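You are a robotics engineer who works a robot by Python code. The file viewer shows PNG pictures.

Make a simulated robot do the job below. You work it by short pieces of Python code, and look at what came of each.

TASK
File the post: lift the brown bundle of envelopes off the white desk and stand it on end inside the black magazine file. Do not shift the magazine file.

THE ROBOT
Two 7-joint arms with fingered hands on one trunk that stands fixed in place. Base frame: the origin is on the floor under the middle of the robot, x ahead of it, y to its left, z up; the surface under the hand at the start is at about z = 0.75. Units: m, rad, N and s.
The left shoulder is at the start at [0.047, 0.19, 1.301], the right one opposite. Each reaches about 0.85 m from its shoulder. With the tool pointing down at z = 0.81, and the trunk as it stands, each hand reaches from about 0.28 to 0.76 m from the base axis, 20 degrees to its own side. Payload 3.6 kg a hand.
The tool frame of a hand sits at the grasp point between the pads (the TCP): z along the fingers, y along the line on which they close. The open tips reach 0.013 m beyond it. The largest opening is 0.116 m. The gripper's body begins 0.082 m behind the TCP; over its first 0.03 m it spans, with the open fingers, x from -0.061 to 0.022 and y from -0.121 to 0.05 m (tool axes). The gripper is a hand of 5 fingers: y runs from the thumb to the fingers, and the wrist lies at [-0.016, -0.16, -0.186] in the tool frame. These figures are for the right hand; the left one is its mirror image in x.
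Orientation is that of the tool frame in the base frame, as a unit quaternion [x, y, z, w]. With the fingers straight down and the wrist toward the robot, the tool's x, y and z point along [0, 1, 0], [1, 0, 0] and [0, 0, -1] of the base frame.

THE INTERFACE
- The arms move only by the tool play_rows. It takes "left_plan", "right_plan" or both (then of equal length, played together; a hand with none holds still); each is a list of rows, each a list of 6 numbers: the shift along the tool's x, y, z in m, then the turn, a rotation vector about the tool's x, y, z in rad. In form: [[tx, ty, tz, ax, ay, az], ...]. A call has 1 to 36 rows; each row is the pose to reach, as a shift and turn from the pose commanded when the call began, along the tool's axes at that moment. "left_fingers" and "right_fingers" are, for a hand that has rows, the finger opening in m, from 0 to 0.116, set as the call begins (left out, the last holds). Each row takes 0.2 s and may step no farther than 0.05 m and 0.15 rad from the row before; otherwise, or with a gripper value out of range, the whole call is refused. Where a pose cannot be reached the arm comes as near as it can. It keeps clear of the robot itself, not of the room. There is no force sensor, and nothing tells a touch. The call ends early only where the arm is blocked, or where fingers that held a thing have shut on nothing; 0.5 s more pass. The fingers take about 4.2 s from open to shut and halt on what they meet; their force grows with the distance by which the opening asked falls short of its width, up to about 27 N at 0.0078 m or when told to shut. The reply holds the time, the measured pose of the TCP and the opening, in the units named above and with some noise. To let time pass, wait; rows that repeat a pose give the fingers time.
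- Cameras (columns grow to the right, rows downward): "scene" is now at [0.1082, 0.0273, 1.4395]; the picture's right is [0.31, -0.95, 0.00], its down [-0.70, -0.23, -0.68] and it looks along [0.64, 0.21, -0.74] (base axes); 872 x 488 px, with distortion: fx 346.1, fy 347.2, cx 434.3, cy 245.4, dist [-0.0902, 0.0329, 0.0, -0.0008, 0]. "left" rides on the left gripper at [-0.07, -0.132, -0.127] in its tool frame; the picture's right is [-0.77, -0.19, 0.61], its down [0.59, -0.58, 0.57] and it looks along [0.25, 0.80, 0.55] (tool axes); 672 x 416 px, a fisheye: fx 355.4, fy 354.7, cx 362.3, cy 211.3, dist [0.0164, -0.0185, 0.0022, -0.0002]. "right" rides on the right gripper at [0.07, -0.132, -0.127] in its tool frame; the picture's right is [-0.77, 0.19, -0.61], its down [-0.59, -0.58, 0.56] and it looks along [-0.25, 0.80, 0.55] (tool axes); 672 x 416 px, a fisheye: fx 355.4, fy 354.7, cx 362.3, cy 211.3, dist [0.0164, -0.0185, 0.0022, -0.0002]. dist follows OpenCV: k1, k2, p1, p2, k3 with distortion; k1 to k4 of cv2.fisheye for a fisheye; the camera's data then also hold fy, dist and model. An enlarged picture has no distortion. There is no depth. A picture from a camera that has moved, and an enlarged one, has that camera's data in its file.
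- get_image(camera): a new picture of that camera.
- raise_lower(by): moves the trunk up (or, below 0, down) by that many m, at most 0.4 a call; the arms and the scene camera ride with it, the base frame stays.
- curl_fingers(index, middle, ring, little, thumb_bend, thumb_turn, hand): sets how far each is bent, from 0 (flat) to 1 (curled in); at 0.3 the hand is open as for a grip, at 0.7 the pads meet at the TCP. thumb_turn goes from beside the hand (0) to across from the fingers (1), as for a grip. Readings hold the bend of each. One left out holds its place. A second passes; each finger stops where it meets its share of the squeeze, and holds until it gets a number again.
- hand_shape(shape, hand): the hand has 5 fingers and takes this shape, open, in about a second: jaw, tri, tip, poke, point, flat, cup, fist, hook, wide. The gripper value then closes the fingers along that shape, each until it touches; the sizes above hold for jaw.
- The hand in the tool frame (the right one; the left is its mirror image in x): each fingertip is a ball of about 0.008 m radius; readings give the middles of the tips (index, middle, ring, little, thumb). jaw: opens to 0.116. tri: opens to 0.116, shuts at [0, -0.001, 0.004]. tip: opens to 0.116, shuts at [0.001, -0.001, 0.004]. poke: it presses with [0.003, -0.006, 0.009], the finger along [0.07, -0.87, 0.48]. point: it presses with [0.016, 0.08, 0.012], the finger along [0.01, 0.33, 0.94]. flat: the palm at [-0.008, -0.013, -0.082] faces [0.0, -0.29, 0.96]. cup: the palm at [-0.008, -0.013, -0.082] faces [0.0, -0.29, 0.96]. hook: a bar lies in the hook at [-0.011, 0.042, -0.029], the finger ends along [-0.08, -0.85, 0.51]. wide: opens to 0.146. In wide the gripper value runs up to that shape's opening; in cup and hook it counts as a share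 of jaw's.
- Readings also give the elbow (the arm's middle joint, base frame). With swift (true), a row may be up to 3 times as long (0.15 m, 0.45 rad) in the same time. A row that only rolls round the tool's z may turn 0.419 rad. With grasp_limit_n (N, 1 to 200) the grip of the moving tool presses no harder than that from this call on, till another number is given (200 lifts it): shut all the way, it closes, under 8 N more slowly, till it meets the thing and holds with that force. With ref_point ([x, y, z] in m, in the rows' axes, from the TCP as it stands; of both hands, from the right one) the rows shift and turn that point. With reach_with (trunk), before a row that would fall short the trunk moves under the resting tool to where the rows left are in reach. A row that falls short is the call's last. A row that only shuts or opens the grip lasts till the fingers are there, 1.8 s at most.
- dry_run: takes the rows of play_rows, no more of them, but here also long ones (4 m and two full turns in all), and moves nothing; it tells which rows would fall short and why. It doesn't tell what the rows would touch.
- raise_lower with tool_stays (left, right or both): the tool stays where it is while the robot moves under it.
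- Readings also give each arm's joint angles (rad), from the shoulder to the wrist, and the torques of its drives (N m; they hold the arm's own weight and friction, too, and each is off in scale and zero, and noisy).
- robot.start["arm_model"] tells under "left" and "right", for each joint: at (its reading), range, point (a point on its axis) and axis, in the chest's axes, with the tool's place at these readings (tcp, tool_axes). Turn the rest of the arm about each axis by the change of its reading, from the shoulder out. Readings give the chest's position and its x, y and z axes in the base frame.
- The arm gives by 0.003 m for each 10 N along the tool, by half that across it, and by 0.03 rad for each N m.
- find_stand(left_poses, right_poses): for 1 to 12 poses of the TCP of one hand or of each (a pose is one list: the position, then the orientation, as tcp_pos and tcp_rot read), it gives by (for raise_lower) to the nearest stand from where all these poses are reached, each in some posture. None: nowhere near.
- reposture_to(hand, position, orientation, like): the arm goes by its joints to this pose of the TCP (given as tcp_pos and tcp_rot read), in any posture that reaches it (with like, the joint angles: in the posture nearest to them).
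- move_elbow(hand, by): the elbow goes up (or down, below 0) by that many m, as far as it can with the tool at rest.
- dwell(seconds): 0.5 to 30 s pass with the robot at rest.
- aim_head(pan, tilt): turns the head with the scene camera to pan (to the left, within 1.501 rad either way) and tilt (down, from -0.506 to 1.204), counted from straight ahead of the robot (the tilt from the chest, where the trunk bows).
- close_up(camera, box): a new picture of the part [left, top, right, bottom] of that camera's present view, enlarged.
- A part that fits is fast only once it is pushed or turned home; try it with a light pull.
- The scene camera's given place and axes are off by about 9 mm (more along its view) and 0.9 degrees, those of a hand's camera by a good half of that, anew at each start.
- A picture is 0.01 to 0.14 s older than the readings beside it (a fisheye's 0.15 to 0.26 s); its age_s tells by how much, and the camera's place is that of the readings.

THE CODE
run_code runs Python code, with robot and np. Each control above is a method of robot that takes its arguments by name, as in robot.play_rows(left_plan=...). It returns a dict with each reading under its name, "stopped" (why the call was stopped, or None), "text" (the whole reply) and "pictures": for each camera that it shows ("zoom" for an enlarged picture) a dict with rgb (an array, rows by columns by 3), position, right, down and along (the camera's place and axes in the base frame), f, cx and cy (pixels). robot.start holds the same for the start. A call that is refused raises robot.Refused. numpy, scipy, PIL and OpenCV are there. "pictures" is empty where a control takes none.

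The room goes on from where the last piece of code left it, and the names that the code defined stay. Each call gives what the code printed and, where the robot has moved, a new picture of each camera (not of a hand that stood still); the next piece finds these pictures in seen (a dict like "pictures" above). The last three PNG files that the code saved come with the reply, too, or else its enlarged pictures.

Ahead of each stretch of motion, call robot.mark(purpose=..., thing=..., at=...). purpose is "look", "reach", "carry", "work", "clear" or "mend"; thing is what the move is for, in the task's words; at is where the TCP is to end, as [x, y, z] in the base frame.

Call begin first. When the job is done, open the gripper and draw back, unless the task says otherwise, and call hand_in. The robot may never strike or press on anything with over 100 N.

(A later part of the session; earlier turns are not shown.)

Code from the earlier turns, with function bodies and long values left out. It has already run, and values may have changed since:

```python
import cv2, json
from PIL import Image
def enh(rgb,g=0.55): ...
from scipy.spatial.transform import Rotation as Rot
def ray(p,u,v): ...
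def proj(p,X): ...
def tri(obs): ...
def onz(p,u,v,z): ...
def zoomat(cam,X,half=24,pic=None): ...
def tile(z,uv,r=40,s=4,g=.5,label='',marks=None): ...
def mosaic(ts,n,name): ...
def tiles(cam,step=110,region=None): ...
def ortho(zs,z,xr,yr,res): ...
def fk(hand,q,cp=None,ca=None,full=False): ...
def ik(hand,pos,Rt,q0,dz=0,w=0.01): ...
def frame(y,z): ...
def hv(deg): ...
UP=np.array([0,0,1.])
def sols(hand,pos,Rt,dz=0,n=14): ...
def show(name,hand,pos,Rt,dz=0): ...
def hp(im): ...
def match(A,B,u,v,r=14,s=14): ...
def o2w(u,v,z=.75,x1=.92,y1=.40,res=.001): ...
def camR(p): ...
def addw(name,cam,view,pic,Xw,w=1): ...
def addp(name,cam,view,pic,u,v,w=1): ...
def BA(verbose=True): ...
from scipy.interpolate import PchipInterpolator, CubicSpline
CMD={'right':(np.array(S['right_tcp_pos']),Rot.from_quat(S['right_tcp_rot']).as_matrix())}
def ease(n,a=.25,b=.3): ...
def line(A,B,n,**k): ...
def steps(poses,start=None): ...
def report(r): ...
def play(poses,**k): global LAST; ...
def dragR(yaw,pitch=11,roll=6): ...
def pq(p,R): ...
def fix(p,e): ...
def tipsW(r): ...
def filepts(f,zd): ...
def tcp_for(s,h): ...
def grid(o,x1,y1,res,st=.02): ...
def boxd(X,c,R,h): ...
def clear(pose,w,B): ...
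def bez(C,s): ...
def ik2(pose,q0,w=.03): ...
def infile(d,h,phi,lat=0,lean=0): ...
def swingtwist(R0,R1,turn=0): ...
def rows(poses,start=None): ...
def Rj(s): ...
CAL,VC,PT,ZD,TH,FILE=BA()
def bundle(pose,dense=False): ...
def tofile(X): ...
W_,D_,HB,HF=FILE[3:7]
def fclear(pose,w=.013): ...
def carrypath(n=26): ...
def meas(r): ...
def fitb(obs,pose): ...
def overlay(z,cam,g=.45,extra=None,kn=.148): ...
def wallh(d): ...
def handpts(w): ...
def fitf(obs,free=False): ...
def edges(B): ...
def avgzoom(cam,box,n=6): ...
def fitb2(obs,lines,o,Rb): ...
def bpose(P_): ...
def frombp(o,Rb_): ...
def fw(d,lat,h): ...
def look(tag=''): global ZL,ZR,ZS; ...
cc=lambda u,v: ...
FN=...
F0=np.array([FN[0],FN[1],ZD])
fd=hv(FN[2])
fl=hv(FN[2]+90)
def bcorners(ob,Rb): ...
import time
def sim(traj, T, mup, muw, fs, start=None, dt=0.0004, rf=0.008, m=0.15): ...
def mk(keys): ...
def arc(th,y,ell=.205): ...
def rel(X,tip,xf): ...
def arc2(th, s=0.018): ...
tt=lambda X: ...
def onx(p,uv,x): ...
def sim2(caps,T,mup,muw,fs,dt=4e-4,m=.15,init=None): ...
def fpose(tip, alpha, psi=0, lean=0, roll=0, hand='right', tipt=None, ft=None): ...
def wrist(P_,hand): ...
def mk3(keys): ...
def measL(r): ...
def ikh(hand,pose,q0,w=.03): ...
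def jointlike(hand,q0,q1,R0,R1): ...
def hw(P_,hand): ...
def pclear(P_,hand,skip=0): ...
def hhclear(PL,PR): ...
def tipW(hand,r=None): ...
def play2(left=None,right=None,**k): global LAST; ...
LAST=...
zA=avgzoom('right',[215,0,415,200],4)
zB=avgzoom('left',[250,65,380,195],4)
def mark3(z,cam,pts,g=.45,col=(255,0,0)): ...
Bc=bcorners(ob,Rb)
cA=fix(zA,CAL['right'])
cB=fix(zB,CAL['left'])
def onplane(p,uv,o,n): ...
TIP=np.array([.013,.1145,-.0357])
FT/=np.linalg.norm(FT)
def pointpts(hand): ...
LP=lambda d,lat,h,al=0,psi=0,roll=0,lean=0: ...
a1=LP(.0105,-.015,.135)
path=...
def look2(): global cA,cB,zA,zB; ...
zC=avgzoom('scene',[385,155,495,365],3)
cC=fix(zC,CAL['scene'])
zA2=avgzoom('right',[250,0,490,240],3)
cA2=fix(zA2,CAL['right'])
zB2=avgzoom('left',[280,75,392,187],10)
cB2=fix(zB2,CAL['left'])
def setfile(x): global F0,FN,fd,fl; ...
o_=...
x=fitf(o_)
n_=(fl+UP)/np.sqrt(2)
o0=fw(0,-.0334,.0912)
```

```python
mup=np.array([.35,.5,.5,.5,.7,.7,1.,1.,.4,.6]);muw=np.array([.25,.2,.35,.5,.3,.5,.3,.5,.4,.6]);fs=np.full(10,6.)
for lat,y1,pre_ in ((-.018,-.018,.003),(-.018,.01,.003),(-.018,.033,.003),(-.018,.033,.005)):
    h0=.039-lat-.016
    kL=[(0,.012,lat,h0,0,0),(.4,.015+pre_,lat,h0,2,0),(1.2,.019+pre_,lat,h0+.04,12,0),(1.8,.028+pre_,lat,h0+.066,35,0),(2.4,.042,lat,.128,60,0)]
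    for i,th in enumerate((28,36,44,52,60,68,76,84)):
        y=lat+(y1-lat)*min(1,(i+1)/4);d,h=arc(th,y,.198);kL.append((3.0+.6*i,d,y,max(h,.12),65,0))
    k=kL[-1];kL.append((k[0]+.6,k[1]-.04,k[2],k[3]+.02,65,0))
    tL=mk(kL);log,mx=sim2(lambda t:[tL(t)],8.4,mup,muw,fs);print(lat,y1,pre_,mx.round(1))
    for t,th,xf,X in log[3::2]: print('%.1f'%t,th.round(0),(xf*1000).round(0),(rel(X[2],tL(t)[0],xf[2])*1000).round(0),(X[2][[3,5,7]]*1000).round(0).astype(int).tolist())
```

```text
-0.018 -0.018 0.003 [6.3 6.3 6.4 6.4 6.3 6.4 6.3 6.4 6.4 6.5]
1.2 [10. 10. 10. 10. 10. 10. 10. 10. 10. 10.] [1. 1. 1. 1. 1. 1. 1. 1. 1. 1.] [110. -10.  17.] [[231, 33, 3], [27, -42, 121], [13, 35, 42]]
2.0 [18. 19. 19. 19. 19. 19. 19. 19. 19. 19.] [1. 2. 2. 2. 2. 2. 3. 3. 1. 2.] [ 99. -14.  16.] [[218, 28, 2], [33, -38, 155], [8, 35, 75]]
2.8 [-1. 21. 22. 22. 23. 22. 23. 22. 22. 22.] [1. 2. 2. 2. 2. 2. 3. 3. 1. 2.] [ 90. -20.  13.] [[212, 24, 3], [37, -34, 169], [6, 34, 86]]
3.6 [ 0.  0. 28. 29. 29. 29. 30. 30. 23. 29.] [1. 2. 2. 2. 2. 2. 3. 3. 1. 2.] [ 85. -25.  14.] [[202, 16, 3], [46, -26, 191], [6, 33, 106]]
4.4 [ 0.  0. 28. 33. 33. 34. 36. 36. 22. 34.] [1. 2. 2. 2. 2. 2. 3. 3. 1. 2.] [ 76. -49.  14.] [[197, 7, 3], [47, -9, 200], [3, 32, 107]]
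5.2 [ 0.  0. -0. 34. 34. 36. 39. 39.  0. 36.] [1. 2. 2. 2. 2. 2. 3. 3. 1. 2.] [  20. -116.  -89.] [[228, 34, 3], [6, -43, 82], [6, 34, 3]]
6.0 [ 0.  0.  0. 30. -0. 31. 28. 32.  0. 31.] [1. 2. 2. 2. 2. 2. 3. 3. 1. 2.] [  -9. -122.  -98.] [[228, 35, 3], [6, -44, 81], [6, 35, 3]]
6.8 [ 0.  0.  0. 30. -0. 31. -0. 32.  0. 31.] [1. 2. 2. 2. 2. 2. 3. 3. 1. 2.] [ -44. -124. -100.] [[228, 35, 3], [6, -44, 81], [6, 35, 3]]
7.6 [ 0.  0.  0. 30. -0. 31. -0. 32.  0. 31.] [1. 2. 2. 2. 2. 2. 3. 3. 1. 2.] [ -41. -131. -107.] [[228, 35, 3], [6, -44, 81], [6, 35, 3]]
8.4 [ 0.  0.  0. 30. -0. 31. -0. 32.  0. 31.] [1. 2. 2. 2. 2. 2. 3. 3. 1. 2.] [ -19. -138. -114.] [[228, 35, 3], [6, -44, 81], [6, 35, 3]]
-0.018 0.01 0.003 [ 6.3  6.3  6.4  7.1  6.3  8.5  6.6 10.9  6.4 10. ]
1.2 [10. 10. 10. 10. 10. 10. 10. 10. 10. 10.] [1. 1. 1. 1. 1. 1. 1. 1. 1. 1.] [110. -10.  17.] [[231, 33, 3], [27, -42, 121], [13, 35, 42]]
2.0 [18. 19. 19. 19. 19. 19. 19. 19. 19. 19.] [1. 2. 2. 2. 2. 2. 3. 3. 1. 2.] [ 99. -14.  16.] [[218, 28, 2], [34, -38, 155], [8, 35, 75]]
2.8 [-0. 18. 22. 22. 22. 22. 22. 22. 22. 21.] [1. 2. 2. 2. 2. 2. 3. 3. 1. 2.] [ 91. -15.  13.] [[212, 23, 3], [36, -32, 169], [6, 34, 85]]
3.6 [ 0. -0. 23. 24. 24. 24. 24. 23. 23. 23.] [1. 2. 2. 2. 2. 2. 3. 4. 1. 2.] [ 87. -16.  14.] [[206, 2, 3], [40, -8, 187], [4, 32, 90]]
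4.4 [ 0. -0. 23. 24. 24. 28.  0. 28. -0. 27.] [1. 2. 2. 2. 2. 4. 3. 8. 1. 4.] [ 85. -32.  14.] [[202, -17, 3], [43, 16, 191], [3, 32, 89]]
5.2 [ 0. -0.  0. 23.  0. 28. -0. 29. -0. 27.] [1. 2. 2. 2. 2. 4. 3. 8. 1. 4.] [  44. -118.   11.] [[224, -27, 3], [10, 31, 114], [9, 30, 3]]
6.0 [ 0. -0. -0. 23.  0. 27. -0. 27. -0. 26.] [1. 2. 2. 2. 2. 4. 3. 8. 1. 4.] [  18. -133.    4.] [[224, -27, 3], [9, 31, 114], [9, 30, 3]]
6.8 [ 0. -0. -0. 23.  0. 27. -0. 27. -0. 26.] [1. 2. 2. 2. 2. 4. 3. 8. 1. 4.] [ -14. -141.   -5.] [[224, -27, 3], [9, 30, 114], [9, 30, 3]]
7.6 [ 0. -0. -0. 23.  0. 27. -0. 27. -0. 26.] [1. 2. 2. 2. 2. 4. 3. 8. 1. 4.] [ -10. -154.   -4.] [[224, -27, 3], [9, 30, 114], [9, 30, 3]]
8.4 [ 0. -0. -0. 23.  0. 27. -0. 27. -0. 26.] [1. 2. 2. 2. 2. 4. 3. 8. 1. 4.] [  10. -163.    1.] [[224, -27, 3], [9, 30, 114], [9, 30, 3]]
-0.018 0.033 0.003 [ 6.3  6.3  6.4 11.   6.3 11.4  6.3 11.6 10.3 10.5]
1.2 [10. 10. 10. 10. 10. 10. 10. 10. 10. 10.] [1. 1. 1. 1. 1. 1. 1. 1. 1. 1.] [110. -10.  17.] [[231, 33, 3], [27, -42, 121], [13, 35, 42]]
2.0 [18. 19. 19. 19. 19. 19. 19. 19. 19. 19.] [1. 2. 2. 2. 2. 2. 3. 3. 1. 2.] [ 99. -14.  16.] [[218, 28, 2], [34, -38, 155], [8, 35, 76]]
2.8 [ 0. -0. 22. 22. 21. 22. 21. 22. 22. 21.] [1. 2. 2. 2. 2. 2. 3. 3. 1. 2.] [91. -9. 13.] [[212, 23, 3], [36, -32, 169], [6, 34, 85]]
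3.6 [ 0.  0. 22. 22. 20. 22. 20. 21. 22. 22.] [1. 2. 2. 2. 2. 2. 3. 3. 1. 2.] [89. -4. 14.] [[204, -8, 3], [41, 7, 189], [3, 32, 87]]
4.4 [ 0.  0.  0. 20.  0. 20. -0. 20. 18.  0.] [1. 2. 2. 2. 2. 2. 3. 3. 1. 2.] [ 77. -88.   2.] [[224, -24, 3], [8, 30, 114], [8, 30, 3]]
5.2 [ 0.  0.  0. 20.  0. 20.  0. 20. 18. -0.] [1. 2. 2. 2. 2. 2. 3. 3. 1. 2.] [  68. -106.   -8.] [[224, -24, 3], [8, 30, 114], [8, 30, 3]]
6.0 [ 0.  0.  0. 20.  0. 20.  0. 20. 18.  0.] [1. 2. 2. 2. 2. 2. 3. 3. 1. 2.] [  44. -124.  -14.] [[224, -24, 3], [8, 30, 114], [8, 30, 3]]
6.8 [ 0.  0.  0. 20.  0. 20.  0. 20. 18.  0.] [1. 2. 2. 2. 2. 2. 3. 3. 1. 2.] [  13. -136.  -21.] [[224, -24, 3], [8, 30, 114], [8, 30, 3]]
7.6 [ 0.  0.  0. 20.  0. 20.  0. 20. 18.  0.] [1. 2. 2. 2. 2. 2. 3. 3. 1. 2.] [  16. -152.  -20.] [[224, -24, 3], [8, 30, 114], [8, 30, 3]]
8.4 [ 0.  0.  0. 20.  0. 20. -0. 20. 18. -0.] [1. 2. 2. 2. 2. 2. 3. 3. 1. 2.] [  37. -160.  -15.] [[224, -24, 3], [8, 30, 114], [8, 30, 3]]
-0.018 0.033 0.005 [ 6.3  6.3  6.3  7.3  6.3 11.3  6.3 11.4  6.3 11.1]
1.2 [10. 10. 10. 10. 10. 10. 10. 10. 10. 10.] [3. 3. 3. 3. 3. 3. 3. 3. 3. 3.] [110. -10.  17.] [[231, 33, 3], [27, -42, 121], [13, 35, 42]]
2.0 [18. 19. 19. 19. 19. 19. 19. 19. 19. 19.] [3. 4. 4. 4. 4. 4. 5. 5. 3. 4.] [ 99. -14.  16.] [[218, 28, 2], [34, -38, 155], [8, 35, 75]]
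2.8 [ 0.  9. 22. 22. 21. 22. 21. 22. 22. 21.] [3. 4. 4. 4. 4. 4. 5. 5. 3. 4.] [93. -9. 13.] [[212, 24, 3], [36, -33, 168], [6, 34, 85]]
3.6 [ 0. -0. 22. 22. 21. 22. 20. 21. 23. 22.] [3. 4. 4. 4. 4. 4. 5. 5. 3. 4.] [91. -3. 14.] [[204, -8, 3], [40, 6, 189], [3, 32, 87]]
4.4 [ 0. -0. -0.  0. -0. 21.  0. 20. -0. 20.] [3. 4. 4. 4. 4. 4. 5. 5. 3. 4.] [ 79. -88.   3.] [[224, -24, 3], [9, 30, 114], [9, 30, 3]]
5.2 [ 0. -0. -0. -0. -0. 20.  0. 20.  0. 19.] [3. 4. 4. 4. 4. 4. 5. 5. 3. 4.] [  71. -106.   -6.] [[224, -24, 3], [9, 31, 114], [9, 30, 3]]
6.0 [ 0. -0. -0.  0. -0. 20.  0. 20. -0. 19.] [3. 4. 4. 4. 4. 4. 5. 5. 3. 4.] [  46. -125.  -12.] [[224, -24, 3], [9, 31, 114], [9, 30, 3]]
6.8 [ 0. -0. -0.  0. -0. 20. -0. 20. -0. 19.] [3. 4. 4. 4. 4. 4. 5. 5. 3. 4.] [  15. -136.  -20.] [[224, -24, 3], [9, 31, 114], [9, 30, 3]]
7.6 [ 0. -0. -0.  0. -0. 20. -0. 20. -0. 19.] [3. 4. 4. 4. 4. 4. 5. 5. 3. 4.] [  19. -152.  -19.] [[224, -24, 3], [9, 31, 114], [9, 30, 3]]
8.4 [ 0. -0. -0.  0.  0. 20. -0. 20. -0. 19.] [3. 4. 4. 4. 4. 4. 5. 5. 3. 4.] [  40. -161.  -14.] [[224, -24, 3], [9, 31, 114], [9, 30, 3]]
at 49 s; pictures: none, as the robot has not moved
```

```python
def sim3(Y,T,mup,muw,fs,dt=1e-3,m=.15,init=None,kf=900.,every=.4,back=.2455):
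    # Y: samples x batch x fingers x 6 (tip, direction), evenly spaced over T
    n=len(mup);hs=np.array([.111,.0555,.0065]);I=m/3*np.array([hs[1]**2+hs[2]**2,hs[0]**2+hs[2]**2,hs[0]**2+hs[1]**2])
    Cn=np.array([[i,j,k] for i in(-1,1) for j in(-1,1) for k in(-1,1)])*hs
    al=np.radians(45.0);Lx=np.array([0,np.sin(al),-np.cos(al)]);R=np.stack([[-1,0,0],Lx,np.cross([-1,0,0],Lx)],1);p=[back-.1115,0,.0469]
    if init is not None: p,R=init
    R=np.tile(R,(n,1,1)).astype(float);p=np.tile(p,(n,1)).astype(float);v=np.zeros((n,3));w=np.zeros((n,3));xf=np.zeros(n);vf=np.zeros(n)
    def cr(a,b): return np.stack([a[...,1]*b[...,2]-a[...,2]*b[...,1],a[...,2]*b[...,0]-a[...,0]*b[...,2],a[...,0]*b[...,1]-a[...,1]*b[...,0]],-1)
    nf=Y.shape[2];nc=nf+3;FX=np.array([[.148,-.046,.309,.6,0,.8],[.148,.046,.309,.6,0,.8],[-.001,.046,.111,0,1,0]]);Ls=np.r_[[.1]*nf,.247,.247,.092]
    rad=np.r_[[.008]*nf,[.002]*3];isf=np.r_[[0]*nf,[1]*3];kk=np.where(isf,4000,kf);mu=np.c_[np.tile(mup[:,None],nf),np.tile(muw[:,None],3)]
    k=4000.;c=3.;S_=np.zeros((n,8,3,3));Sf=np.zeros((n,nc,3));log=[];mx=np.zeros(n);my=np.zeros(n);tc=np.tile(np.r_[[0.]*nf,.22,.22,.05],(n,1));E=np.eye(3);Mk=1-E
    lo=np.array([.001,-.044,.003]);hi=np.array([back,.044,9]);A=np.zeros((n,nc,6));dA=np.zeros((n,nc,6));N_=int(T/dt);ds=T/(len(Y)-1)
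    for it in range(N_):
        t=it*dt;r=Cn@R.transpose(0,2,1);X=p[:,None]+r;X[...,0]-=xf[:,None];V=v[:,None]+cr(w[:,None],r);V[...,0]-=vf[:,None]
        e=np.clip(X,lo,hi)-X;sg=np.sign(e);pen=np.abs(e);pen[...,0]*=(X[...,2]<.111)|(e[...,0]<0);pen[...,1]*=X[...,2]<.111+1.338*X[...,0];act=(pen>0)&(pen<.004)
        fn=np.maximum(0,k*pen-c*V*sg)*act;Vt=V[:,:,None]*Mk
        S_=(S_+Vt*dt)*act[...,None];ft=-k*S_-c*.3*Vt;s=np.minimum(1,muw[:,None,None]*fn/(np.sqrt((ft*ft).sum(-1))+1e-12))[...,None];S_*=s
        Fc=fn*sg+(ft*s).sum(2);F=Fc.sum(1);M=cr(r,Fc).sum(1);Ff=-F[:,0]
        i=int(t/ds);u=t/ds-i;A[:,:nf]=Y[i]*(1-u)+Y[i+1]*u;dA[:,:nf]=(Y[i+1]-Y[i])/ds;A[:,nf:]=FX;A[:,nf:,0]+=xf[:,None];dA[:,nf:,0]=vf[:,None]
        a=(A[...,:3]-p[:,None])@R;b=A[...,3:]@R
        for _ in range(2):
            q=a-tc[...,None]*b;tc=np.clip(tc+1.5*((q-np.clip(q,-hs,hs))*b).sum(-1),0,Ls)
        q=a-tc[...,None]*b;qv=dA[...,:3]-tc[...,None]*dA[...,3:];cp=np.clip(q,-hs,hs);e=cp-q;d_=np.sqrt((e*e).sum(-1))+1e-9;Rt=R.transpose(0,2,1);nn=(e/d_[...,None])@Rt;rc=cp@Rt
        vr=v[:,None]+cr(w[:,None],rc)-qv;vn=(vr*nn).sum(2);a_=d_<rad;f=np.maximum(0,kk*(rad-d_)-3*vn)*a_;vt=vr-vn[...,None]*nn
        Sf=(Sf-nn*(Sf*nn).sum(2)[...,None]+vt*dt)*a_[...,None];ft=-1500*Sf-1.5*vt;s=np.minimum(1,mu*f/(np.sqrt((ft*ft).sum(-1))+1e-12))[...,None];Sf*=s
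        Fg=f[...,None]*nn+ft*s;F=F+Fg.sum(1);M+=cr(rc,Fg).sum(1);Ff=Ff-Fg[:,nf:,0].sum(1);F[:,2]-=m*9.81;mx=np.maximum(mx,f[:,:nf].max(1));my=np.maximum(my,np.abs(Fg[:,:nf,1].sum(1)))
        v=np.clip(v+F/m*dt,-2,2);wb=(w[:,None]@R)[:,0];wb=np.clip(wb+((M[:,None]@R)[:,0]-cr(wb,I*wb))/I*dt,-30,30);w=(wb[:,None]@Rt)[:,0]
        p+=v*dt;R=Rot.from_rotvec(w*dt).as_matrix()@R
        vf+=Ff/.3*dt;vf=np.sign(vf)*np.maximum(0,np.abs(vf)-(fs(t) if callable(fs) else fs)/.3*dt);xf+=vf*dt
        if it%int(round(every/dt))==0 or it==N_-1: log.append((t,np.degrees(np.arcsin(np.clip(R[:,2,0],-1,1))),xf.copy(),X.copy(),a[:,0].copy(),Fg[:,0].copy()))
    return log,mx,my
def samp(K,ts,T):
    # K: keys x batch x (d,lat,h,alpha,lean)
    Z=PchipInterpolator(ts,K,axis=0)(np.minimum(np.linspace(0,T,int(T/.05)+1),ts[-1]));al=np.radians(Z[...,3]);le=np.radians(Z[...,4])
    return np.concatenate([Z[...,:3],np.stack([np.sin(al)*np.cos(le),np.sin(le),-np.cos(al)*np.cos(le)],-1)],-1)[:,:,None]
FRI=np.array([(.4,.3),(.5,.2),(.5,.35),(.5,.5),(.7,.3),(.7,.5),(1,.3),(1,.5)])
cands=[];lab=[]
for lat in (-.012,-.005,.002,.008):
  for below in (.008,.015):
    for ell in (.222,.214,.204):
      for al1 in (35,65):
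        h0=.039-lat-below
        K=[(.012,lat,h0,0,0),(.018,lat,h0,2,0),(.020-.1*lat,lat,h0+.04,7,0),(.024-.2*lat,lat,h0+.07,min(22,al1),0)]
        for i,th in enumerate((26,34,42,50,58,66,74)):
            d,h=arc(th,lat,ell);K.append((d+.003,lat,h,min(al1,45+20*i),0))
        K.append((d-.04,lat,h+.02,al1,0));cands.append(K);lab.append((lat,below,ell,al1))
ts=np.r_[0,.3,.9,1.4,1.9+.45*np.arange(7),5.1];K=np.repeat(np.array(cands).transpose(1,0,2),len(FRI),1)
t0=time.time();log,mx,my=sim3(samp(K,ts,5.6),5.6,np.tile(FRI[:,0],len(cands)),np.tile(FRI[:,1],len(cands)),6.);print(time.time()-t0)
TH_=np.array([l[1] for l in log]).reshape(len(log),len(cands),-1)
for i,l_ in enumerate(lab): print(l_,'max',TH_[:,i].max(0).round(0),'end',TH_[-1,i].round(0))
```

```text
13.048096179962158
(-0.012, 0.008, 0.222, 35) max [17. 34. 37. 38. 40. 39. 90. 42.] end [ 0. -0. 30. 31. 30. 31. 90. 32.]
(-0.012, 0.008, 0.222, 65) max [17. 32. 36. 38. 39. 39. 90. 41.] end [ 0.  0. 30. 31. 30. 31. 90. 32.]
(-0.012, 0.008, 0.214, 35) max [83. 34. 37. 38. 39. 39. 68. 41.] end [76.  0. 30. 31. 30. 30. 67. 30.]
(-0.012, 0.008, 0.214, 65) max [83. 31. 36. 37. 38. 39. 46. 41.] end [76.  0. 30. 31. 30. 31. 31. 30.]
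(-0.012, 0.008, 0.204, 35) max [50. 23. 36. 38. 38. 39. 48. 41.] end [50. -0. 30. 30. 30. 31. 32. 31.]
(-0.012, 0.008, 0.204, 65) max [50. 22. 30. 37. 37. 39. 41. 40.] end [50. -0.  0. 30.  0. 31. 29. 30.]
(-0.012, 0.015, 0.222, 35) max [17. 34. 37. 38. 40. 39. 90. 42.] end [ 0. -0. 30. 31. 30. 31. 90. 32.]
(-0.012, 0.015, 0.222, 65) max [17. 32. 36. 37. 39. 39. 90. 41.] end [ 0.  0. 30. 31. 30. 31. 90. 32.]
(-0.012, 0.015, 0.214, 35) max [83. 35. 37. 38. 40. 39. 89. 42.] end [78. -0. 29. 31. 30. 30. 89. 30.]
(-0.012, 0.015, 0.214, 65) max [83. 34. 36. 38. 39. 39. 90. 41.] end [78. -0. 30. 31. 30. 31. 90. 30.]
(-0.012, 0.015, 0.204, 35) max [52. 27. 36. 38. 39. 39. 59. 41.] end [52.  0. 30. 30. 30. 31. 34. 30.]
(-0.012, 0.015, 0.204, 65) max [52. 23. 33. 37. 38. 39. 41. 40.] end [52.  0. -0. 30. 30. 31. 29. 31.]
(-0.005, 0.008, 0.222, 35) max [ 0. 36. 18. 15. 47. 40. 90. 43.] end [-0. -0. -0. -0. 31. 32. 90. 32.]
(-0.005, 0.008, 0.222, 65) max [ 0. 34. 18. 15. 49. 40. 90. 43.] end [-0.  0. -0. -0. 32. 32. 90. 31.]
(-0.005, 0.008, 0.214, 35) max [ 0. 37. 89. 81. 41. 40. 90. 42.] end [-0.  0. 85. 79. 30. 32. 90. 32.]
(-0.005, 0.008, 0.214, 65) max [ 0. 35. 89. 81. 40. 40. 72. 42.] end [-0. -0. 85. 79. 30. 32. 72. 32.]
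(-0.005, 0.008, 0.204, 35) max [ 0. 24. 54. 44. 40. 40. 57. 42.] end [-0.  0. 54. 32. 30. 31. 33. 31.]
(-0.005, 0.008, 0.204, 65) max [ 0. 22. 54. 44. 39. 40. 48. 41.] end [-0. -0. 54. 32. 30. 31. 32. 30.]
(-0.005, 0.015, 0.222, 35) max [ 1. 38. 38. 14. 66. 40. 90. 43.] end [-0. -0. 30. -0. 66. 32. 90. 32.]
(-0.005, 0.015, 0.222, 65) max [ 1. 37. 37. 14. 90. 40. 90. 43.] end [-0.  0. 29. -0. 90. 31. 90. 31.]
(-0.005, 0.015, 0.214, 35) max [ 1. 38. 38. 82. 46. 41. 90. 43.] end [-0.  0. 30. 81. 31. 32. 90. 32.]
(-0.005, 0.015, 0.214, 65) max [ 1. 38. 38. 82. 43. 40. 90. 42.] end [-0. -0. 30. 81. 31. 32. 90. 32.]
(-0.005, 0.015, 0.204, 35) max [ 1. 28. 38. 44. 40. 40. 71. 42.] end [-0. -0. 29. 33.  0. 31. 70. 31.]
(-0.005, 0.015, 0.204, 65) max [ 1. 25. 37. 44. 39. 40. 50. 41.] end [-0. -0. 30. 33. 30. 31. 32. 31.]
(0.002, 0.008, 0.222, 35) max [ 0. 16.  0.  0. 90. 41. 90. 46.] end [-0.  0.  0.  0. 90. 31. 90. 31.]
(0.002, 0.008, 0.222, 65) max [ 0. 16.  0.  0. 90. 41. 90. 50.] end [-0.  0.  0.  0. 90. 31. 90. 33.]
(0.002, 0.008, 0.214, 35) max [ 0. 87.  0.  0. 46. 41. 90. 45.] end [-0. 87.  0.  0. 32. 32. 90. 30.]
(0.002, 0.008, 0.214, 65) max [ 0. 87.  0.  0. 47. 41. 90. 43.] end [-0. 87.  0.  0. 31. 30. 90. 31.]
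(0.002, 0.008, 0.204, 35) max [ 0. 89.  0.  0. 41. 41. 65. 42.] end [-0. 85.  0.  0. 30. 30. 65. 31.]
(0.002, 0.008, 0.204, 65) max [ 0. 89.  0.  0. 40. 40. 62. 42.] end [-0. 85.  0.  0.  0. 30. 34. 32.]
(0.002, 0.015, 0.222, 35) max [ 0. 90. 13.  0. 90. 41. 90. 50.] end [-0. 90.  0.  0. 90. 33. 90. 39.]
(0.002, 0.015, 0.222, 65) max [ 0. 52. 13.  0. 90. 41. 90. 68.] end [-0. 30.  0.  0. 90. 31. 90. 68.]
(0.002, 0.015, 0.214, 35) max [ 0. 40. 57.  0. 90. 46. 90. 46.] end [-0. 30. 57.  0. 90. 38. 90. 32.]
(0.002, 0.015, 0.214, 65) max [ 0. 41. 57.  0. 90. 41. 90. 44.] end [-0. 29. 57.  0. 90. 30. 90. 32.]
(0.002, 0.015, 0.204, 35) max [ 0. 37. 51.  0. 43. 41. 89. 43.] end [-0. -0. 51.  0. 31. 31. 89. 31.]
(0.002, 0.015, 0.204, 65) max [ 0. 29. 51.  0. 41. 40. 70. 42.] end [-0. -0. 51.  0. -0. 32. 70. 32.]
(0.008, 0.008, 0.222, 35) max [ 0.  0.  0.  0. 90. 42. 90. 65.] end [-0.  0.  0.  0. 90. 32. 90. 65.]
(0.008, 0.008, 0.222, 65) max [ 0.  0.  0.  0. 90. 42. 90. 72.] end [-0.  0.  0.  0. 90. 32. 90. 72.]
(0.008, 0.008, 0.214, 35) max [ 0.  0.  0.  0. 58. 41. 90. 45.] end [-0.  0.  0.  0. 33. 32. 90. 33.]
(0.008, 0.008, 0.214, 65) max [ 0.  0.  0.  0. 80. 41. 90. 45.] end [-0.  0.  0.  0. 80. 32. 90. 33.]
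(0.008, 0.008, 0.204, 35) max [ 0.  0.  0.  0. 44. 41. 67. 43.] end [-0.  0.  0.  0. 30. 32. 67. 33.]
(0.008, 0.008, 0.204, 65) max [ 0.  0.  0.  0. 42. 41. 65. 43.] end [-0.  0.  0.  0. 30. 32. 65. 33.]
(0.008, 0.015, 0.222, 35) max [ 0.  0.  0.  0. 90. 42. 90. 74.] end [-0. -0. -0.  0. 90. 31. 90. 74.]
(0.008, 0.015, 0.222, 65) max [ 0.  0.  0.  0. 90. 40. 90. 76.] end [-0. -0. -0.  0. 90. 31. 90. 76.]
(0.008, 0.015, 0.214, 35) max [ 0.  0.  0.  0. 90. 41. 90. 67.] end [-0. -0. -0.  0. 90. 32. 90. 67.]
(0.008, 0.015, 0.214, 65) max [ 0.  0.  0.  0. 90. 41. 90. 52.] end [-0. -0. -0.  0. 90. 33. 90. 33.]
(0.008, 0.015, 0.204, 35) max [ 0.  0.  0.  0. 49. 41. 90. 44.] end [-0. -0. -0.  0. 30. 32. 90. 33.]
(0.008, 0.015, 0.204, 65) max [ 0.  0.  0.  0. 43. 41. 79. 43.] end [-0. -0. -0.  0. 30. 32. 79. 33.]
at 49 s; pictures: none, as the robot has not moved
```

```python
FRI=np.array([(.4,.3),(.5,.2),(.5,.35),(.55,.5),(.7,.3),(.7,.45),(1,.3),(1,.45),(.6,.3),(.45,.25),(.85,.35),(.6,.4)])
ts=np.r_[0,.3,.9,1.4,1.9+.45*np.arange(6)]
lat=-.008;h0=.039-lat-.014
K0=[(.018,lat,h0,2,0),(.022,lat,h0+.04,7,0),(.028,lat,h0+.07,20,0)]+[(arc(th,lat,.217)[0]+.003,lat,arc(th,lat,.217)[1],30,0) for th in (26,34,42,50,58,66)]
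mean=np.array(K0);sig=np.tile([.002,.004,.004,6,7],(9,1));sig[0]=[.001,.004,.003,1,5];sig[1,3]=2;sig[4:,:3]*=1.5
def build(M):
    M=M.copy();M[...,4]=np.clip(M[...,4],-25,15);M[...,1]=np.clip(M[...,1],-.032,.032);M[:,0,2]=np.maximum(M[:,0,2],.031);M[:,0,3]=np.clip(M[:,0,3],-2,4);M[:,0,0]=np.clip(M[:,0,0],.016,.021)
    f=M[:,:1].copy();f[...,0]=.012;return np.concatenate([f,M],1)
def evalK(Ms,errs,fs=7.):
    Kf=build(Ms);nc_=len(errs);K=np.repeat(Kf.transpose(1,0,2),nc_,1);K[1:,:,:3]+=np.tile(errs,(len(Ms),1));K[0,:,1:3]=K[1,:,1:3];Y=samp(K,ts,4.3)
    fr=FRI[np.arange(nc_)%len(FRI)];log,mx,my=sim3(Y,4.3,np.tile(fr[:,0],len(Ms)),np.tile(fr[:,1],len(Ms)),fs)
    Y0=samp(Kf.transpose(1,0,2),ts,4.3)[:,:,0];tt_=np.linspace(0,.1,21)[:,None,None,None];Q=Y0[None,...,:3]-tt_*Y0[None,...,3:]
    rim=np.where(Q[...,2]<.113,Q[...,0]-.001,np.hypot(Q[...,0]-.001,Q[...,2]-.113)).min((0,1))-.009
    th=log[-1][1].reshape(len(Ms),-1);xf=log[-1][2].reshape(len(Ms),-1)
    sc=(np.minimum(th,62)+25*(th>52)).mean(1)-3000*np.maximum(0,-rim)-2*np.maximum(0,my.reshape(len(Ms),-1)-2).mean(1)-300*xf.mean(1)-1*np.maximum(0,mx.reshape(len(Ms),-1)-9).mean(1)
    return sc,th,log
rng=np.random.default_rng(1)
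def gens(n):
    global mean,sig
    for g in range(n):
        z=rng.normal(size=(56,11,5));z=(z[:,:-2]+1.5*z[:,1:-1]+z[:,2:])/2.06;z[28:]=-z[:28];Ms=mean+sig*z;Ms[0]=mean
        sc,th,_=evalK(Ms,rng.normal(size=(12,3))*[.0013,.002,.002]);o=np.argsort(-sc)[:12];w=np.log(12.5)-np.log(np.arange(1,13));w/=w.sum()
        new=np.tensordot(w,build(Ms[o])[:,1:],1);sig=.88*sig+.12*np.sqrt(np.tensordot(w,(Ms[o]-mean)**2,1));mean=new
        print(round(sc[0],1),round(sc[o[0]],1),th[0].round(0))
t0=time.time();gens(5);print(time.time()-t0);print(mean)
```

```text
50.0 50.0 [ 0. 71. 56. 31. 49. 33. 64. 44. 30. 56. 60. 31.]
45.4 69.1 [58. -0. 30. 31. 35. 33. 64. 46. 30. 57. 61. 31.]
32.0 71.0 [30.  0.  0. 31. 48. 31. 63. 47. 30. -0. 57. 31.]
61.3 74.3 [57. 66. 67. 65. 31. -0. 50. 43. 66. 70. 45. 66.]
74.2 82.6 [64. 65. 69. 68. 67. 69. 56. 42. 68. 55. 64. 68.]
96.09340572357178
[[  0.0187  -0.0017   0.0345   1.6497 -13.2544]
 [  0.0268   0.0001   0.0713   6.5644 -20.8005]
 [  0.0334  -0.0015   0.0961  14.8613  -9.3972]
 [  0.0305  -0.0054   0.117   27.5224   0.0896]
 [  0.037   -0.007    0.1425  27.5457  -0.518 ]
 [  0.0501  -0.0045   0.173   26.4891  -4.1444]
 [  0.0656  -0.0017   0.192   28.1284  -4.8982]
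 [  0.0836  -0.0064   0.2025  35.6217  -1.7682]
 [  0.1067  -0.0134   0.2101  31.4888  -7.3694]]
at 49 s; pictures: none, as the robot has not moved
```

```python
for lat,h in ((-.002,.032),(-.008,.036),(-.012,.04),(-.016,.045)):
    for roll in (0,12): print(lat,h,'roll',roll,[(le,round(pclear(LP(.013,lat,h,2,0,roll,le),'left',21),4)) for le in (-15,-8,0,8,15)])
def grip(d,h,pitch,lat=0): return (fw(d,lat,h),frame(fl,fd*np.sin(np.radians(pitch))-UP*np.cos(np.radians(pitch))))
for pit in (45,55):
    Hd=grip(.195,.288,pit);q=np.array(LAST['right_joint angles'])
    print(pit,wrist(Hd,'right'),[ikh('right',Hd,g)[0].round(2) for g in ([1.3,.6,-1.4,1.2,1.5,-.4,-1],[1.,.3,-.7,1.2,1.4,-.9,-1.5])],[round(hhclear(LP(*k[:3],k[3],0,0,k[4]),Hd),3) for k in mean])
```

```text
-0.002 0.032 roll 0 [(-15, -0.0076), (-8, -0.001), (0, 0.0043), (8, 0.0063), (15, 0.0027)]
-0.002 0.032 roll 12 [(-15, -0.0045), (-8, 0.0027), (0, 0.0074), (8, 0.0075), (15, 0.0027)]
-0.008 0.036 roll 0 [(-15, -0.0054), (-8, 0.0031), (0, 0.0077), (8, 0.0096), (15, -0.0005)]
-0.008 0.036 roll 12 [(-15, -0.0014), (-8, 0.0077), (0, 0.0102), (8, 0.0112), (15, -0.0005)]
-0.012 0.04 roll 0 [(-15, -0.0014), (-8, 0.0044), (0, 0.0109), (8, 0.0091), (15, -0.002)]
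-0.012 0.04 roll 12 [(-15, 0.0025), (-8, 0.0105), (0, 0.0133), (8, 0.0091), (15, -0.002)]
-0.016 0.045 roll 0 [(-15, 0.0034), (-8, 0.0073), (0, 0.0142), (8, 0.0072), (15, -0.0024)]
-0.016 0.045 roll 12 [(-15, 0.0072), (-8, 0.0145), (0, 0.0172), (8, 0.0072), (15, -0.0024)]
45 [ 0.5564 -0.0099  1.1781] [array([ 1.16,  0.29, -0.99,  0.96,  1.89, -0.69, -1.89]), array([ 1.04,  0.17, -0.64,  0.96,  1.52, -0.88, -1.85])] [0.076, 0.109, 0.121, 0.14, 0.126, 0.114, 0.094, 0.087, 0.056]
55 [ 0.5347 -0.0175  1.1551] [array([ 1.07,  0.32, -0.96,  1.09,  1.84, -0.55, -2.01]), array([ 0.94,  0.19, -0.63,  1.08,  1.49, -0.76, -1.98])] [0.069, 0.105, 0.117, 0.127, 0.115, 0.097, 0.079, 0.071, 0.04]
at 49 s; pictures: none, as the robot has not moved
```

```python
def sim3(Y,T,mup,muw,fs,dt=1e-3,m=.15,init=None,kf=None,every=.4,back=.2445):
    n=len(mup);hs=np.array([.111,.0555,.0065]);I=m/3*np.array([hs[1]**2+hs[2]**2,hs[0]**2+hs[2]**2,hs[0]**2+hs[1]**2])
    Cn=np.array([[i,j,k] for i in(-1,1) for j in(-1,1) for k in(-1,1)])*hs
    al=np.radians(45.0);Lx=np.array([0,np.sin(al),-np.cos(al)]);R=np.stack([[-1,0,0],Lx,np.cross([-1,0,0],Lx)],1);p=[back-.1115,0,.0469]
    if init is not None: p,R=init
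    R=np.tile(R,(n,1,1)).astype(float);p=np.tile(p,(n,1)).astype(float);v=np.zeros((n,3));w=np.zeros((n,3));xf=np.zeros(n);vf=np.zeros(n)
    def cr(a,b): return np.stack([a[...,1]*b[...,2]-a[...,2]*b[...,1],a[...,2]*b[...,0]-a[...,0]*b[...,2],a[...,0]*b[...,1]-a[...,1]*b[...,0]],-1)
    nf=1;nc=4;FX=np.array([[.148,-.046,.309,.6,0,.8],[.148,.046,.309,.6,0,.8],[-.001,.046,.112,0,1,0]]);Ls=np.r_[.1,.247,.247,.092]
    rad=np.r_[.008,[.002]*3];mu=np.c_[mup[:,None],np.tile(muw[:,None],3)];KF=(np.full(n,700.) if kf is None else kf)[:,None]*[1,1.5,2.5];de=np.zeros((n,3));dv=np.zeros((n,3))
    k=4000.;c=3.;S_=np.zeros((n,8,3,3));Sf=np.zeros((n,nc,3));log=[];mx=np.zeros(n);my=np.zeros(n);tc=np.tile([0,.22,.22,.05],(n,1));Mk=1-np.eye(3)
    lo=np.array([.001,-.044,.003]);hi=np.array([back,.044,9]);A=np.zeros((n,nc,6));dA=np.zeros((n,nc,6));N_=int(T/dt);ds=T/(len(Y)-1);mr=np.zeros(n)
    for it in range(N_):
        t=it*dt;r=Cn@R.transpose(0,2,1);X=p[:,None]+r;X[...,0]-=xf[:,None];V=v[:,None]+cr(w[:,None],r);V[...,0]-=vf[:,None]
        e=np.clip(X,lo,hi)-X;sg=np.sign(e);pen=np.abs(e);pen[...,0]*=(X[...,2]<.112)|(e[...,0]<0);pen[...,1]*=X[...,2]<.111+1.338*X[...,0];act=(pen>0)&(pen<.004)
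        fn=np.maximum(0,k*pen-c*V*sg)*act;Vt=V[:,:,None]*Mk
        S_=(S_+Vt*dt)*act[...,None];ft=-k*S_-c*.3*Vt;s=np.minimum(1,muw[:,None,None]*fn/(np.sqrt((ft*ft).sum(-1))+1e-12))[...,None];S_*=s
        Fc=fn*sg+(ft*s).sum(2);F=Fc.sum(1);M=cr(r,Fc).sum(1);Ff=-F[:,0]
        i=int(t/ds);u=t/ds-i;A[:,:1]=Y[i]*(1-u)+Y[i+1]*u;dA[:,:1]=(Y[i+1]-Y[i])/ds;A[:,0,:3]+=de;dA[:,0,:3]+=dv;A[:,1:]=FX;A[:,1:,0]+=xf[:,None];dA[:,1:,0]=vf[:,None]
        a=(A[...,:3]-p[:,None])@R;b=A[...,3:]@R
        for _ in range(2):
            q=a-tc[...,None]*b;tc=np.clip(tc+1.5*((q-np.clip(q,-hs,hs))*b).sum(-1),0,Ls)
        q=a-tc[...,None]*b;qv=dA[...,:3]-tc[...,None]*dA[...,3:];cp=np.clip(q,-hs,hs);e=cp-q;d_=np.sqrt((e*e).sum(-1))+1e-9;Rt=R.transpose(0,2,1);nn=(e/d_[...,None])@Rt;rc=cp@Rt
        vr=v[:,None]+cr(w[:,None],rc)-qv;vn=(vr*nn).sum(2);a_=d_<rad;f=np.maximum(0,k*(rad-d_)-3*vn)*a_;vt=vr-vn[...,None]*nn
        Sf=(Sf-nn*(Sf*nn).sum(2)[...,None]+vt*dt)*a_[...,None];ft=-3000*Sf-1.5*vt;s=np.minimum(1,mu*f/(np.sqrt((ft*ft).sum(-1))+1e-12))[...,None];Sf*=s
        Fg=f[...,None]*nn+ft*s;F=F+Fg.sum(1);M+=cr(rc,Fg).sum(1);Ff=Ff-Fg[:,1:,0].sum(1);F[:,2]-=m*9.81;mx=np.maximum(mx,f[:,0]);my=np.maximum(my,np.abs(Fg[:,0,1]))
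        g=A[:,0];ca=-g[:,5]/np.hypot(g[:,3],g[:,5]);dr_=g[:,0]-xf+(.113-g[:,2])*g[:,3]/g[:,5];fr=k*np.maximum(0,.008-(dr_-.001)*ca)*(g[:,2]<.116);mr=np.maximum(mr,fr);Ff=Ff-fr
        Fd=-Fg[:,0]-KF*de-12*dv;Fd[:,0]+=fr;dv+=Fd/.06*dt;de+=dv*dt
        v=np.clip(v+F/m*dt,-2,2);wb=(w[:,None]@R)[:,0];wb=np.clip(wb+((M[:,None]@R)[:,0]-cr(wb,I*wb))/I*dt,-30,30);w=(wb[:,None]@Rt)[:,0]
        p+=v*dt;R=Rot.from_rotvec(w*dt).as_matrix()@R
        vf+=Ff/.3*dt;vf=np.sign(vf)*np.maximum(0,np.abs(vf)-fs/.3*dt);xf+=vf*dt
        if it%int(round(every/dt))==0 or it==N_-1: log.append((t,np.degrees(np.arcsin(np.clip(R[:,2,0],-1,1))),xf.copy(),X.copy(),a[:,0].copy(),Fg[:,0].copy(),mr.copy()))
    return log,mx,my
def build(M):
    M=M.copy();M[...,4]=np.clip(M[...,4],-22,12);M[:,0,4]=np.clip(M[:,0,4],-5,8);M[...,1]=np.clip(M[...,1],-.032,.032);M[:,0,2]=np.maximum(M[:,0,2],.033);M[:,0,3]=np.clip(M[:,0,3],-2,4);M[:,0,0]=np.clip(M[:,0,0],.016,.025)
    f=M[:,:1].copy();f[...,0]=.012;f[...,3]=0;return np.concatenate([f,M],1)
def evalK(Ms,errs,kf,fs):
    Kf=build(Ms);nc_=len(errs);K=np.repeat(Kf.transpose(1,0,2),nc_,1);K[1:,:,:3]+=np.tile(errs,(len(Ms),1));K[0,:,1:3]=K[1,:,1:3];Y=samp(K,ts,4.3)
    fr=FRI[np.arange(nc_)%len(FRI)];tl=lambda x:np.tile(x,len(Ms));log,mx,my=sim3(Y,4.3,tl(fr[:,0]),tl(fr[:,1]),tl(fs),kf=tl(kf));rs=lambda x:x.reshape(len(Ms),-1)
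    th=rs(log[-1][1])
    sc=(np.minimum(th,62)+25*(th>52)-2*np.maximum(0,rs(my)-2)-300*np.abs(rs(log[-1][2]))-np.maximum(0,rs(mx)-9)-2*np.maximum(0,rs(log[-1][6])-1)).mean(1)
    return sc,th,log
def gens(n):
    global mean,sig
    for g in range(n):
        z=rng.normal(size=(56,11,5));z=(z[:,:-2]+1.5*z[:,1:-1]+z[:,2:])/2.06;z[28:]=-z[:28];Ms=mean+sig*z;Ms[0]=mean
        sc,th,_=evalK(Ms,rng.normal(size=(12,3))*[.0015,.002,.002],rng.uniform(450,1100,12),rng.uniform(4.5,9,12));o=np.argsort(-sc)[:14];w=np.log(14.5)-np.log(np.arange(1,15));w/=w.sum()
        new=np.tensordot(w,build(Ms[o])[:,1:],1);sig=.9*sig+.1*np.sqrt(np.tensordot(w,(Ms[o]-mean)**2,1));mean=.3*mean+.7*new
        print(round(sc[0],1),round(sc[o[0]],1),th[0].round(0))
mean[0,0]=.021;mean=build(mean[None])[0,1:]
t0=time.time();gens(8);print(time.time()-t0);print(mean)
```

```text
45.5 45.5 [-0. 56. 31. 40. 56. 32. 59. 58. 50. 30. 55. 32.]
46.7 54.4 [-0. 59. 31. 40. 56. 31. 61. 55. 31. 30. 54. 41.]
52.4 68.9 [30. 62. 31. 56. 62. 41. 60. 58. 31. -0. 61. 41.]
51.7 61.1 [ 0. 63. 60. 57. 61. 34. 61. 61. 31. -0. 60. 33.]
58.1 65.0 [ 0.  0. 53. -0. 62. 61. 63. 62. 63. 60. 61. 57.]
64.6 71.7 [ 0. 64.  0. 60. 61. 60. 61. 61. 61. 58. 61. 61.]
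71.5 71.5 [-0. 62. 57. 60. 62. 60. 62. 61. 55. 58. 59. 62.]
62.8 63.8 [ 0. 59.  0. 56. 61. 63. 65. 60. 57. 55. 62. 61.]
161.4304232597351
[[  0.0213   0.0069   0.0404   0.7421  -2.2952]
 [  0.0248   0.0034   0.0766   2.8954 -17.6216]
 [  0.0287  -0.0007   0.0969   3.2817 -12.9267]
 [  0.0285  -0.003    0.1152  17.9451   0.1109]
 [  0.0372  -0.0024   0.1394  23.2937   4.6135]
 [  0.0509  -0.0043   0.169   25.0598   3.647 ]
 [  0.0666  -0.006    0.1876  28.6879  -0.1801]
 [  0.0856  -0.0102   0.2047  37.1838  -1.393 ]
 [  0.1088  -0.0125   0.2216  32.6     -2.543 ]]
at 49 s; pictures: none, as the robot has not moved
```

```python
gens(8);print(mean);print(sig)
sc,th,log=evalK(mean[None],rng.normal(size=(120,3))*[.0015,.002,.002],rng.uniform(450,1100,120),rng.uniform(4.5,9,120));print(sc,(th>52).mean());print(th.reshape(-1,12).round(0))
for j in (2,6):
  for t,th_,xf,X,a_,Fg,mr in log: print('%.1f'%t,th_[j].round(0),(xf[j]*1000).round(0),(a_[j]*1000).round(0),Fg[j].round(1),(X[j][[0,3,5,7]]*1000).round(0).astype(int).tolist())
```

```text
70.4 72.3 [ 0. 60. 56. 59. 62. 58. 63. 63. 64. 60. 64. 60.]
70.5 70.5 [-0. 60. 59. 59. 60. 59. 62. 62. 56. 59. 63. 57.]
62.6 78.1 [ 0. 61. 54. 59. 59. 61. 62. 62. -0. 59. 61. 59.]
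65.6 70.3 [-0. 65. 60.  0. 63. 62. 65. 63. 63. 60. 61. 60.]
79.7 81.8 [59. 68. 58. 60. 61. 62. 63. 62. 63. 62. 64. 63.]
73.3 73.6 [-0. 62. 61. 58. 62. 62. 63. 64. 61. 61. 64. 60.]
79.1 80.3 [60. 65. 58. 59. 63. 63. 62. 63. 63. 62. 62. 60.]
79.2 80.7 [59. 62. 60. 59. 63. 61. 65. 64. 63. 60. 63. 64.]
[[ 0.0217  0.0045  0.0409  0.5502  1.0482]
 [ 0.024  -0.0011  0.0745  2.5329 -8.3576]
 [ 0.0269 -0.0047  0.0951  0.1261 -7.0815]
 [ 0.0274 -0.004   0.1171 13.8061  2.7767]
 [ 0.0359 -0.003   0.1424 20.9624  4.1672]
 [ 0.0486 -0.0064  0.1689 24.7691  3.8139]
 [ 0.0646 -0.0072  0.1881 27.8807  1.8579]
 [ 0.0861 -0.0078  0.2063 40.8275  3.157 ]
 [ 0.1115 -0.0091  0.224  38.0817 -2.076 ]]
[[0.0007 0.0025 0.002  1.1475 3.6842]
 [0.0015 0.0029 0.0027 1.8683 6.7323]
 [0.0021 0.0036 0.0033 4.1593 6.554 ]
 [0.0019 0.0035 0.0036 3.764  5.9497]
 [0.0017 0.0042 0.0044 4.0378 5.0797]
 [0.0021 0.0042 0.0033 4.8979 5.1298]
 [0.0025 0.0044 0.0031 5.8743 4.9788]
 [0.0024 0.0038 0.0032 5.188  5.4938]
 [0.0026 0.004  0.0036 4.5113 5.8636]]
[75.7633] 0.95
[[58. 65. 63. 62. 65. 62. 65. 65. 65. 64. 63. 62.]
 [61. 65. 61. 62. 65. 64. 65. 63. 63. 62. 64. 61.]
 [-0. 67. 59. 60. 63. 64. 64. 65. 62. 63. 64. 62.]
 [59. 62. 56. 58. 63. 61. 64. 62. 64. 61. 64. 59.]
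 [-0. 63. 60. 60. 62. 65. 66. 65. 64. 62. 62. 64.]
 [59. 62. 59. 60. 61. 61. 64. 62. 65. 63. 61. 61.]
 [-0. 65. 59. 58. 65. 64. 65. 63.  0. 61. 62. 62.]
 [58. 66. 63. 62. 63. 65. 66. 62. 64. 60. 65. 62.]
 [57.  0. 58. 61. 63. 63. 66. 62. 62. 62. 61. 61.]
 [-0. 62. 59. 61. 65. 62. 67. 63. 65. 60. 65. 64.]]
0.0 0.0 0.0 [121.   5.   2.] [0. 0. 0.] [[244, -35, 91], [244, 35, 3], [22, -44, 82], [22, 35, 3]]
0.4 0.0 0.0 [118.   5.   2.] [ 5.3 -0.2  1.3] [[245, -35, 90], [245, 35, 3], [23, -44, 81], [23, 35, 3]]
0.8 6.0 0.0 [117.   4.   2.] [ 7.  -2.2  1.8] [[246, -35, 90], [236, 34, 3], [24, -44, 106], [15, 34, 28]]
1.2 11.0 0.0 [117.   0.   2.] [ 8.2 -2.6  1.4] [[246, -35, 90], [230, 33, 3], [27, -44, 122], [12, 33, 44]]
1.6 15.0 0.0 [117.   0.   2.] [ 8.3 -2.3  0.7] [[247, -35, 90], [223, 31, 3], [30, -44, 139], [9, 32, 60]]
2.0 20.0 0.0 [117.   1.   3.] [ 8.1 -1.2 -0.3] [[247, -35, 89], [215, 28, 3], [36, -44, 159], [7, 29, 80]]
2.4 27.0 2.0 [117.   1.   3.] [ 8.7 -1.3 -1.4] [[247, -35, 89], [206, 27, 6], [45, -43, 181], [7, 29, 106]]
2.8 35.0 6.0 [117.   2.   4.] [ 8.7 -1.1 -2.6] [[247, -33, 86], [190, 16, 3], [61, -41, 207], [8, 19, 130]]
3.2 44.0 6.0 [117.   2.   5.] [ 7.4 -2.8 -3.4] [[246, -34, 70], [183, 28, 2], [79, -44, 216], [22, 28, 155]]
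3.6 51.0 6.0 [117.  -3.   6.] [ 6.  -2.3 -3.6] [[246, -35, 57], [179, 35, 2], [100, -45, 224], [39, 35, 175]]
4.0 60.0 6.0 [118.  -6.   6.] [ 4.  -1.6 -3.2] [[246, -35, 46], [171, 35, 2], [126, -45, 233], [59, 35, 194]]
4.3 63.0 6.0 [118.  -7.   6.] [ 2.8 -1.1 -2.6] [[245, -35, 41], [168, 35, 2], [138, -44, 235], [68, 35, 201]]
0.0 0.0 0.0 [121.  11.   1.] [0. 0. 0.] [[244, -35, 91], [244, 35, 3], [22, -44, 82], [22, 35, 3]]
0.4 0.0 0.0 [118.  10.   0.] [ 4.6 -0.3  1.4] [[245, -35, 90], [245, 35, 3], [23, -44, 81], [23, 35, 3]]
0.8 7.0 1.0 [117.  10.   1.] [ 6.7 -3.   2. ] [[246, -35, 90], [236, 34, 3], [24, -44, 107], [15, 34, 29]]
1.2 11.0 5.0 [117.   9.   2.] [ 6.7 -4.8  2.1] [[246, -35, 90], [228, 32, 3], [27, -45, 125], [11, 32, 47]]
1.6 16.0 6.0 [117.  10.   2.] [ 6.7 -4.5  1.5] [[246, -35, 90], [221, 30, 3], [30, -45, 142], [8, 30, 63]]
2.0 21.0 6.0 [117.  11.   2.] [ 6.7 -2.9  0.5] [[246, -35, 90], [213, 27, 3], [36, -44, 162], [6, 27, 83]]
2.4 28.0 10.0 [117.  12.   2.] [ 6.8 -1.1 -0.8] [[246, -34, 89], [201, 22, 3], [47, -43, 186], [5, 23, 107]]
2.8 36.0 13.0 [117.  12.   3.] [ 6.8 -2.  -1.6] [[246, -34, 82], [188, 20, 3], [63, -44, 207], [9, 20, 134]]
3.2 43.0 15.0 [117.  13.   3.] [ 6.7 -2.9 -2.6] [[246, -34, 73], [179, 21, 2], [80, -45, 220], [18, 21, 155]]
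3.6 52.0 15.0 [117.  13.   4.] [ 6.5 -4.1 -3.9] [[246, -34, 61], [171, 24, 2], [102, -45, 231], [33, 23, 176]]
4.0 61.0 15.0 [118.  14.   5.] [ 4.5 -4.8 -3.7] [[246, -34, 48], [162, 24, 2], [132, -45, 238], [55, 23, 197]]
4.3 65.0 15.0 [118.  14.   6.] [ 3.1 -3.7 -3.1] [[245, -33, 42], [158, 24, 2], [145, -45, 240], [65, 22, 204]]
at 49 s; pictures: none, as the robot has not moved
```

```python
CMD['right']=meas(LAST);Hd=grip(.197,.293,42);Hpre=grip(.19,.342,42)
qo=np.array(LAST['right_joint angles']);qs=ikh('right',Hpre,[1.3,.45,-1.15,1.,2.,-.65,-1.8],.02)[0];print(qs)
fR=jointlike('right',qo,qs,CMD['right'][1],Hpre[1]);p0=CMD['right'][0]
path=[(bez([p0,fw(.09,-.22,.32),fw(.17,-.14,.39),fw(.18,0,.385),Hpre[0]],s),fR(min(1,s*1.15))) for s in ease(24,.2,.25)]
def hh2(PL,PR,w):
    X,r1=hw(PL,'left');h=handpts(w);Y=PR[0]+h[:,:3]@PR[1].T;return float((np.linalg.norm(X[:,None]-Y[None],axis=2)-r1[:,None]-h[None,:,3]).min())
print(steps(path));c1=[round(float(fclear(P_,.116)[1]),3) for P_ in path];c2=[round(pclear(P_,'right'),3) for P_ in path[:10]];c3=[round(hh2(CMD['left'],P_,.116),3) for P_ in path];print(c1,c2,c3,fclear(Hd,.116)[1],sep='\n')
q=qo
for P_ in path+[Hd]: q,pts,e=ikh('right',P_,q)
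print(q,pts[3],e)
print(robot.dry_run(right_plan=rows(path+[Hd,(Hd[0]-UP*.006,Hd[1])]))['text'])
if min(c1)>.014 and min(c2)>.025 and min(c3)>.04 and steps(path)[1]<.149:
    robot.mark(purpose='mend',thing='black magazine file',at=[float(v) for v in Hd[0]])
    r=play2(right=path,right_fingers=.116);print(r['right_shape'],r['right_fingertips'],tofile(tipsW(r)),tofile(tipW('left')))
```

```text
[ 1.3189  0.3957 -1.1425  1.0526  2.0366 -0.6707 -1.7408]
(np.float64(0.034472922311742094), 0.10939880189322324)
[0.102, 0.101, 0.098, 0.092, 0.085, 0.075, 0.064, 0.052, 0.042, 0.037, 0.031, 0.033, 0.039, 0.049, 0.059, 0.051, 0.043, 0.037, 0.031, 0.028, 0.025, 0.022, 0.02, 0.02]
[0.081, 0.079, 0.075, 0.068, 0.059, 0.048, 0.037, 0.033, 0.041, 0.054]
[0.134, 0.13, 0.12, 0.113, 0.11, 0.111, 0.112, 0.114, 0.106, 0.1, 0.095, 0.09, 0.084, 0.079, 0.072, 0.065, 0.057, 0.051, 0.045, 0.045, 0.046, 0.047, 0.048, 0.048]
0.008005330153727607
[ 1.2503  0.3056 -1.116   0.905   2.0669 -0.6818 -1.903 ] [ 0.346  -0.1916  1.2284] 0.00042962493890743566
every row is in reach
right fingertips at the last pose, as now bent (base frame): [[0.548, 0.28, 1.053], [0.6, 0.147, 1.082], [0.608, 0.146, 1.098], [0.614, 0.147, 1.108], [0.641, 0.127, 1.032]]
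stopped None t 54.3
right err [-0.0007  0.0018  0.0022] [-0.0016 -0.0019  0.0034] tip in file [0.1865 0.0684 0.3331]
   [0.3, 0.3, 0.3, 0.33, 0.3, 0.98] [0.0097, 0.0665, 0.006] [1.321, 0.394, -1.141, 1.049, 2.035, -0.675, -1.744] [13.34, 5.53, 9.5, 2.99, 0.38, 1.09, 0.13]
jaw [[0.0097, 0.0665, 0.006], [-0.009, 0.0661, 0.0042], [-0.0267, 0.0668, 0.0001], [-0.0429, 0.0643, -0.018], [0.0004, -0.0672, 0.0046]] [[ 0.1865  0.0684  0.3331]
 [ 0.1992  0.0681  0.347 ]
 [ 0.2096  0.0688  0.3619]
 [ 0.2095  0.0664  0.3862]
 [ 0.1929 -0.0653  0.3407]] [[ 0.0184 -0.0016  0.0798]]
at 54 s; pictures: scene, right
```

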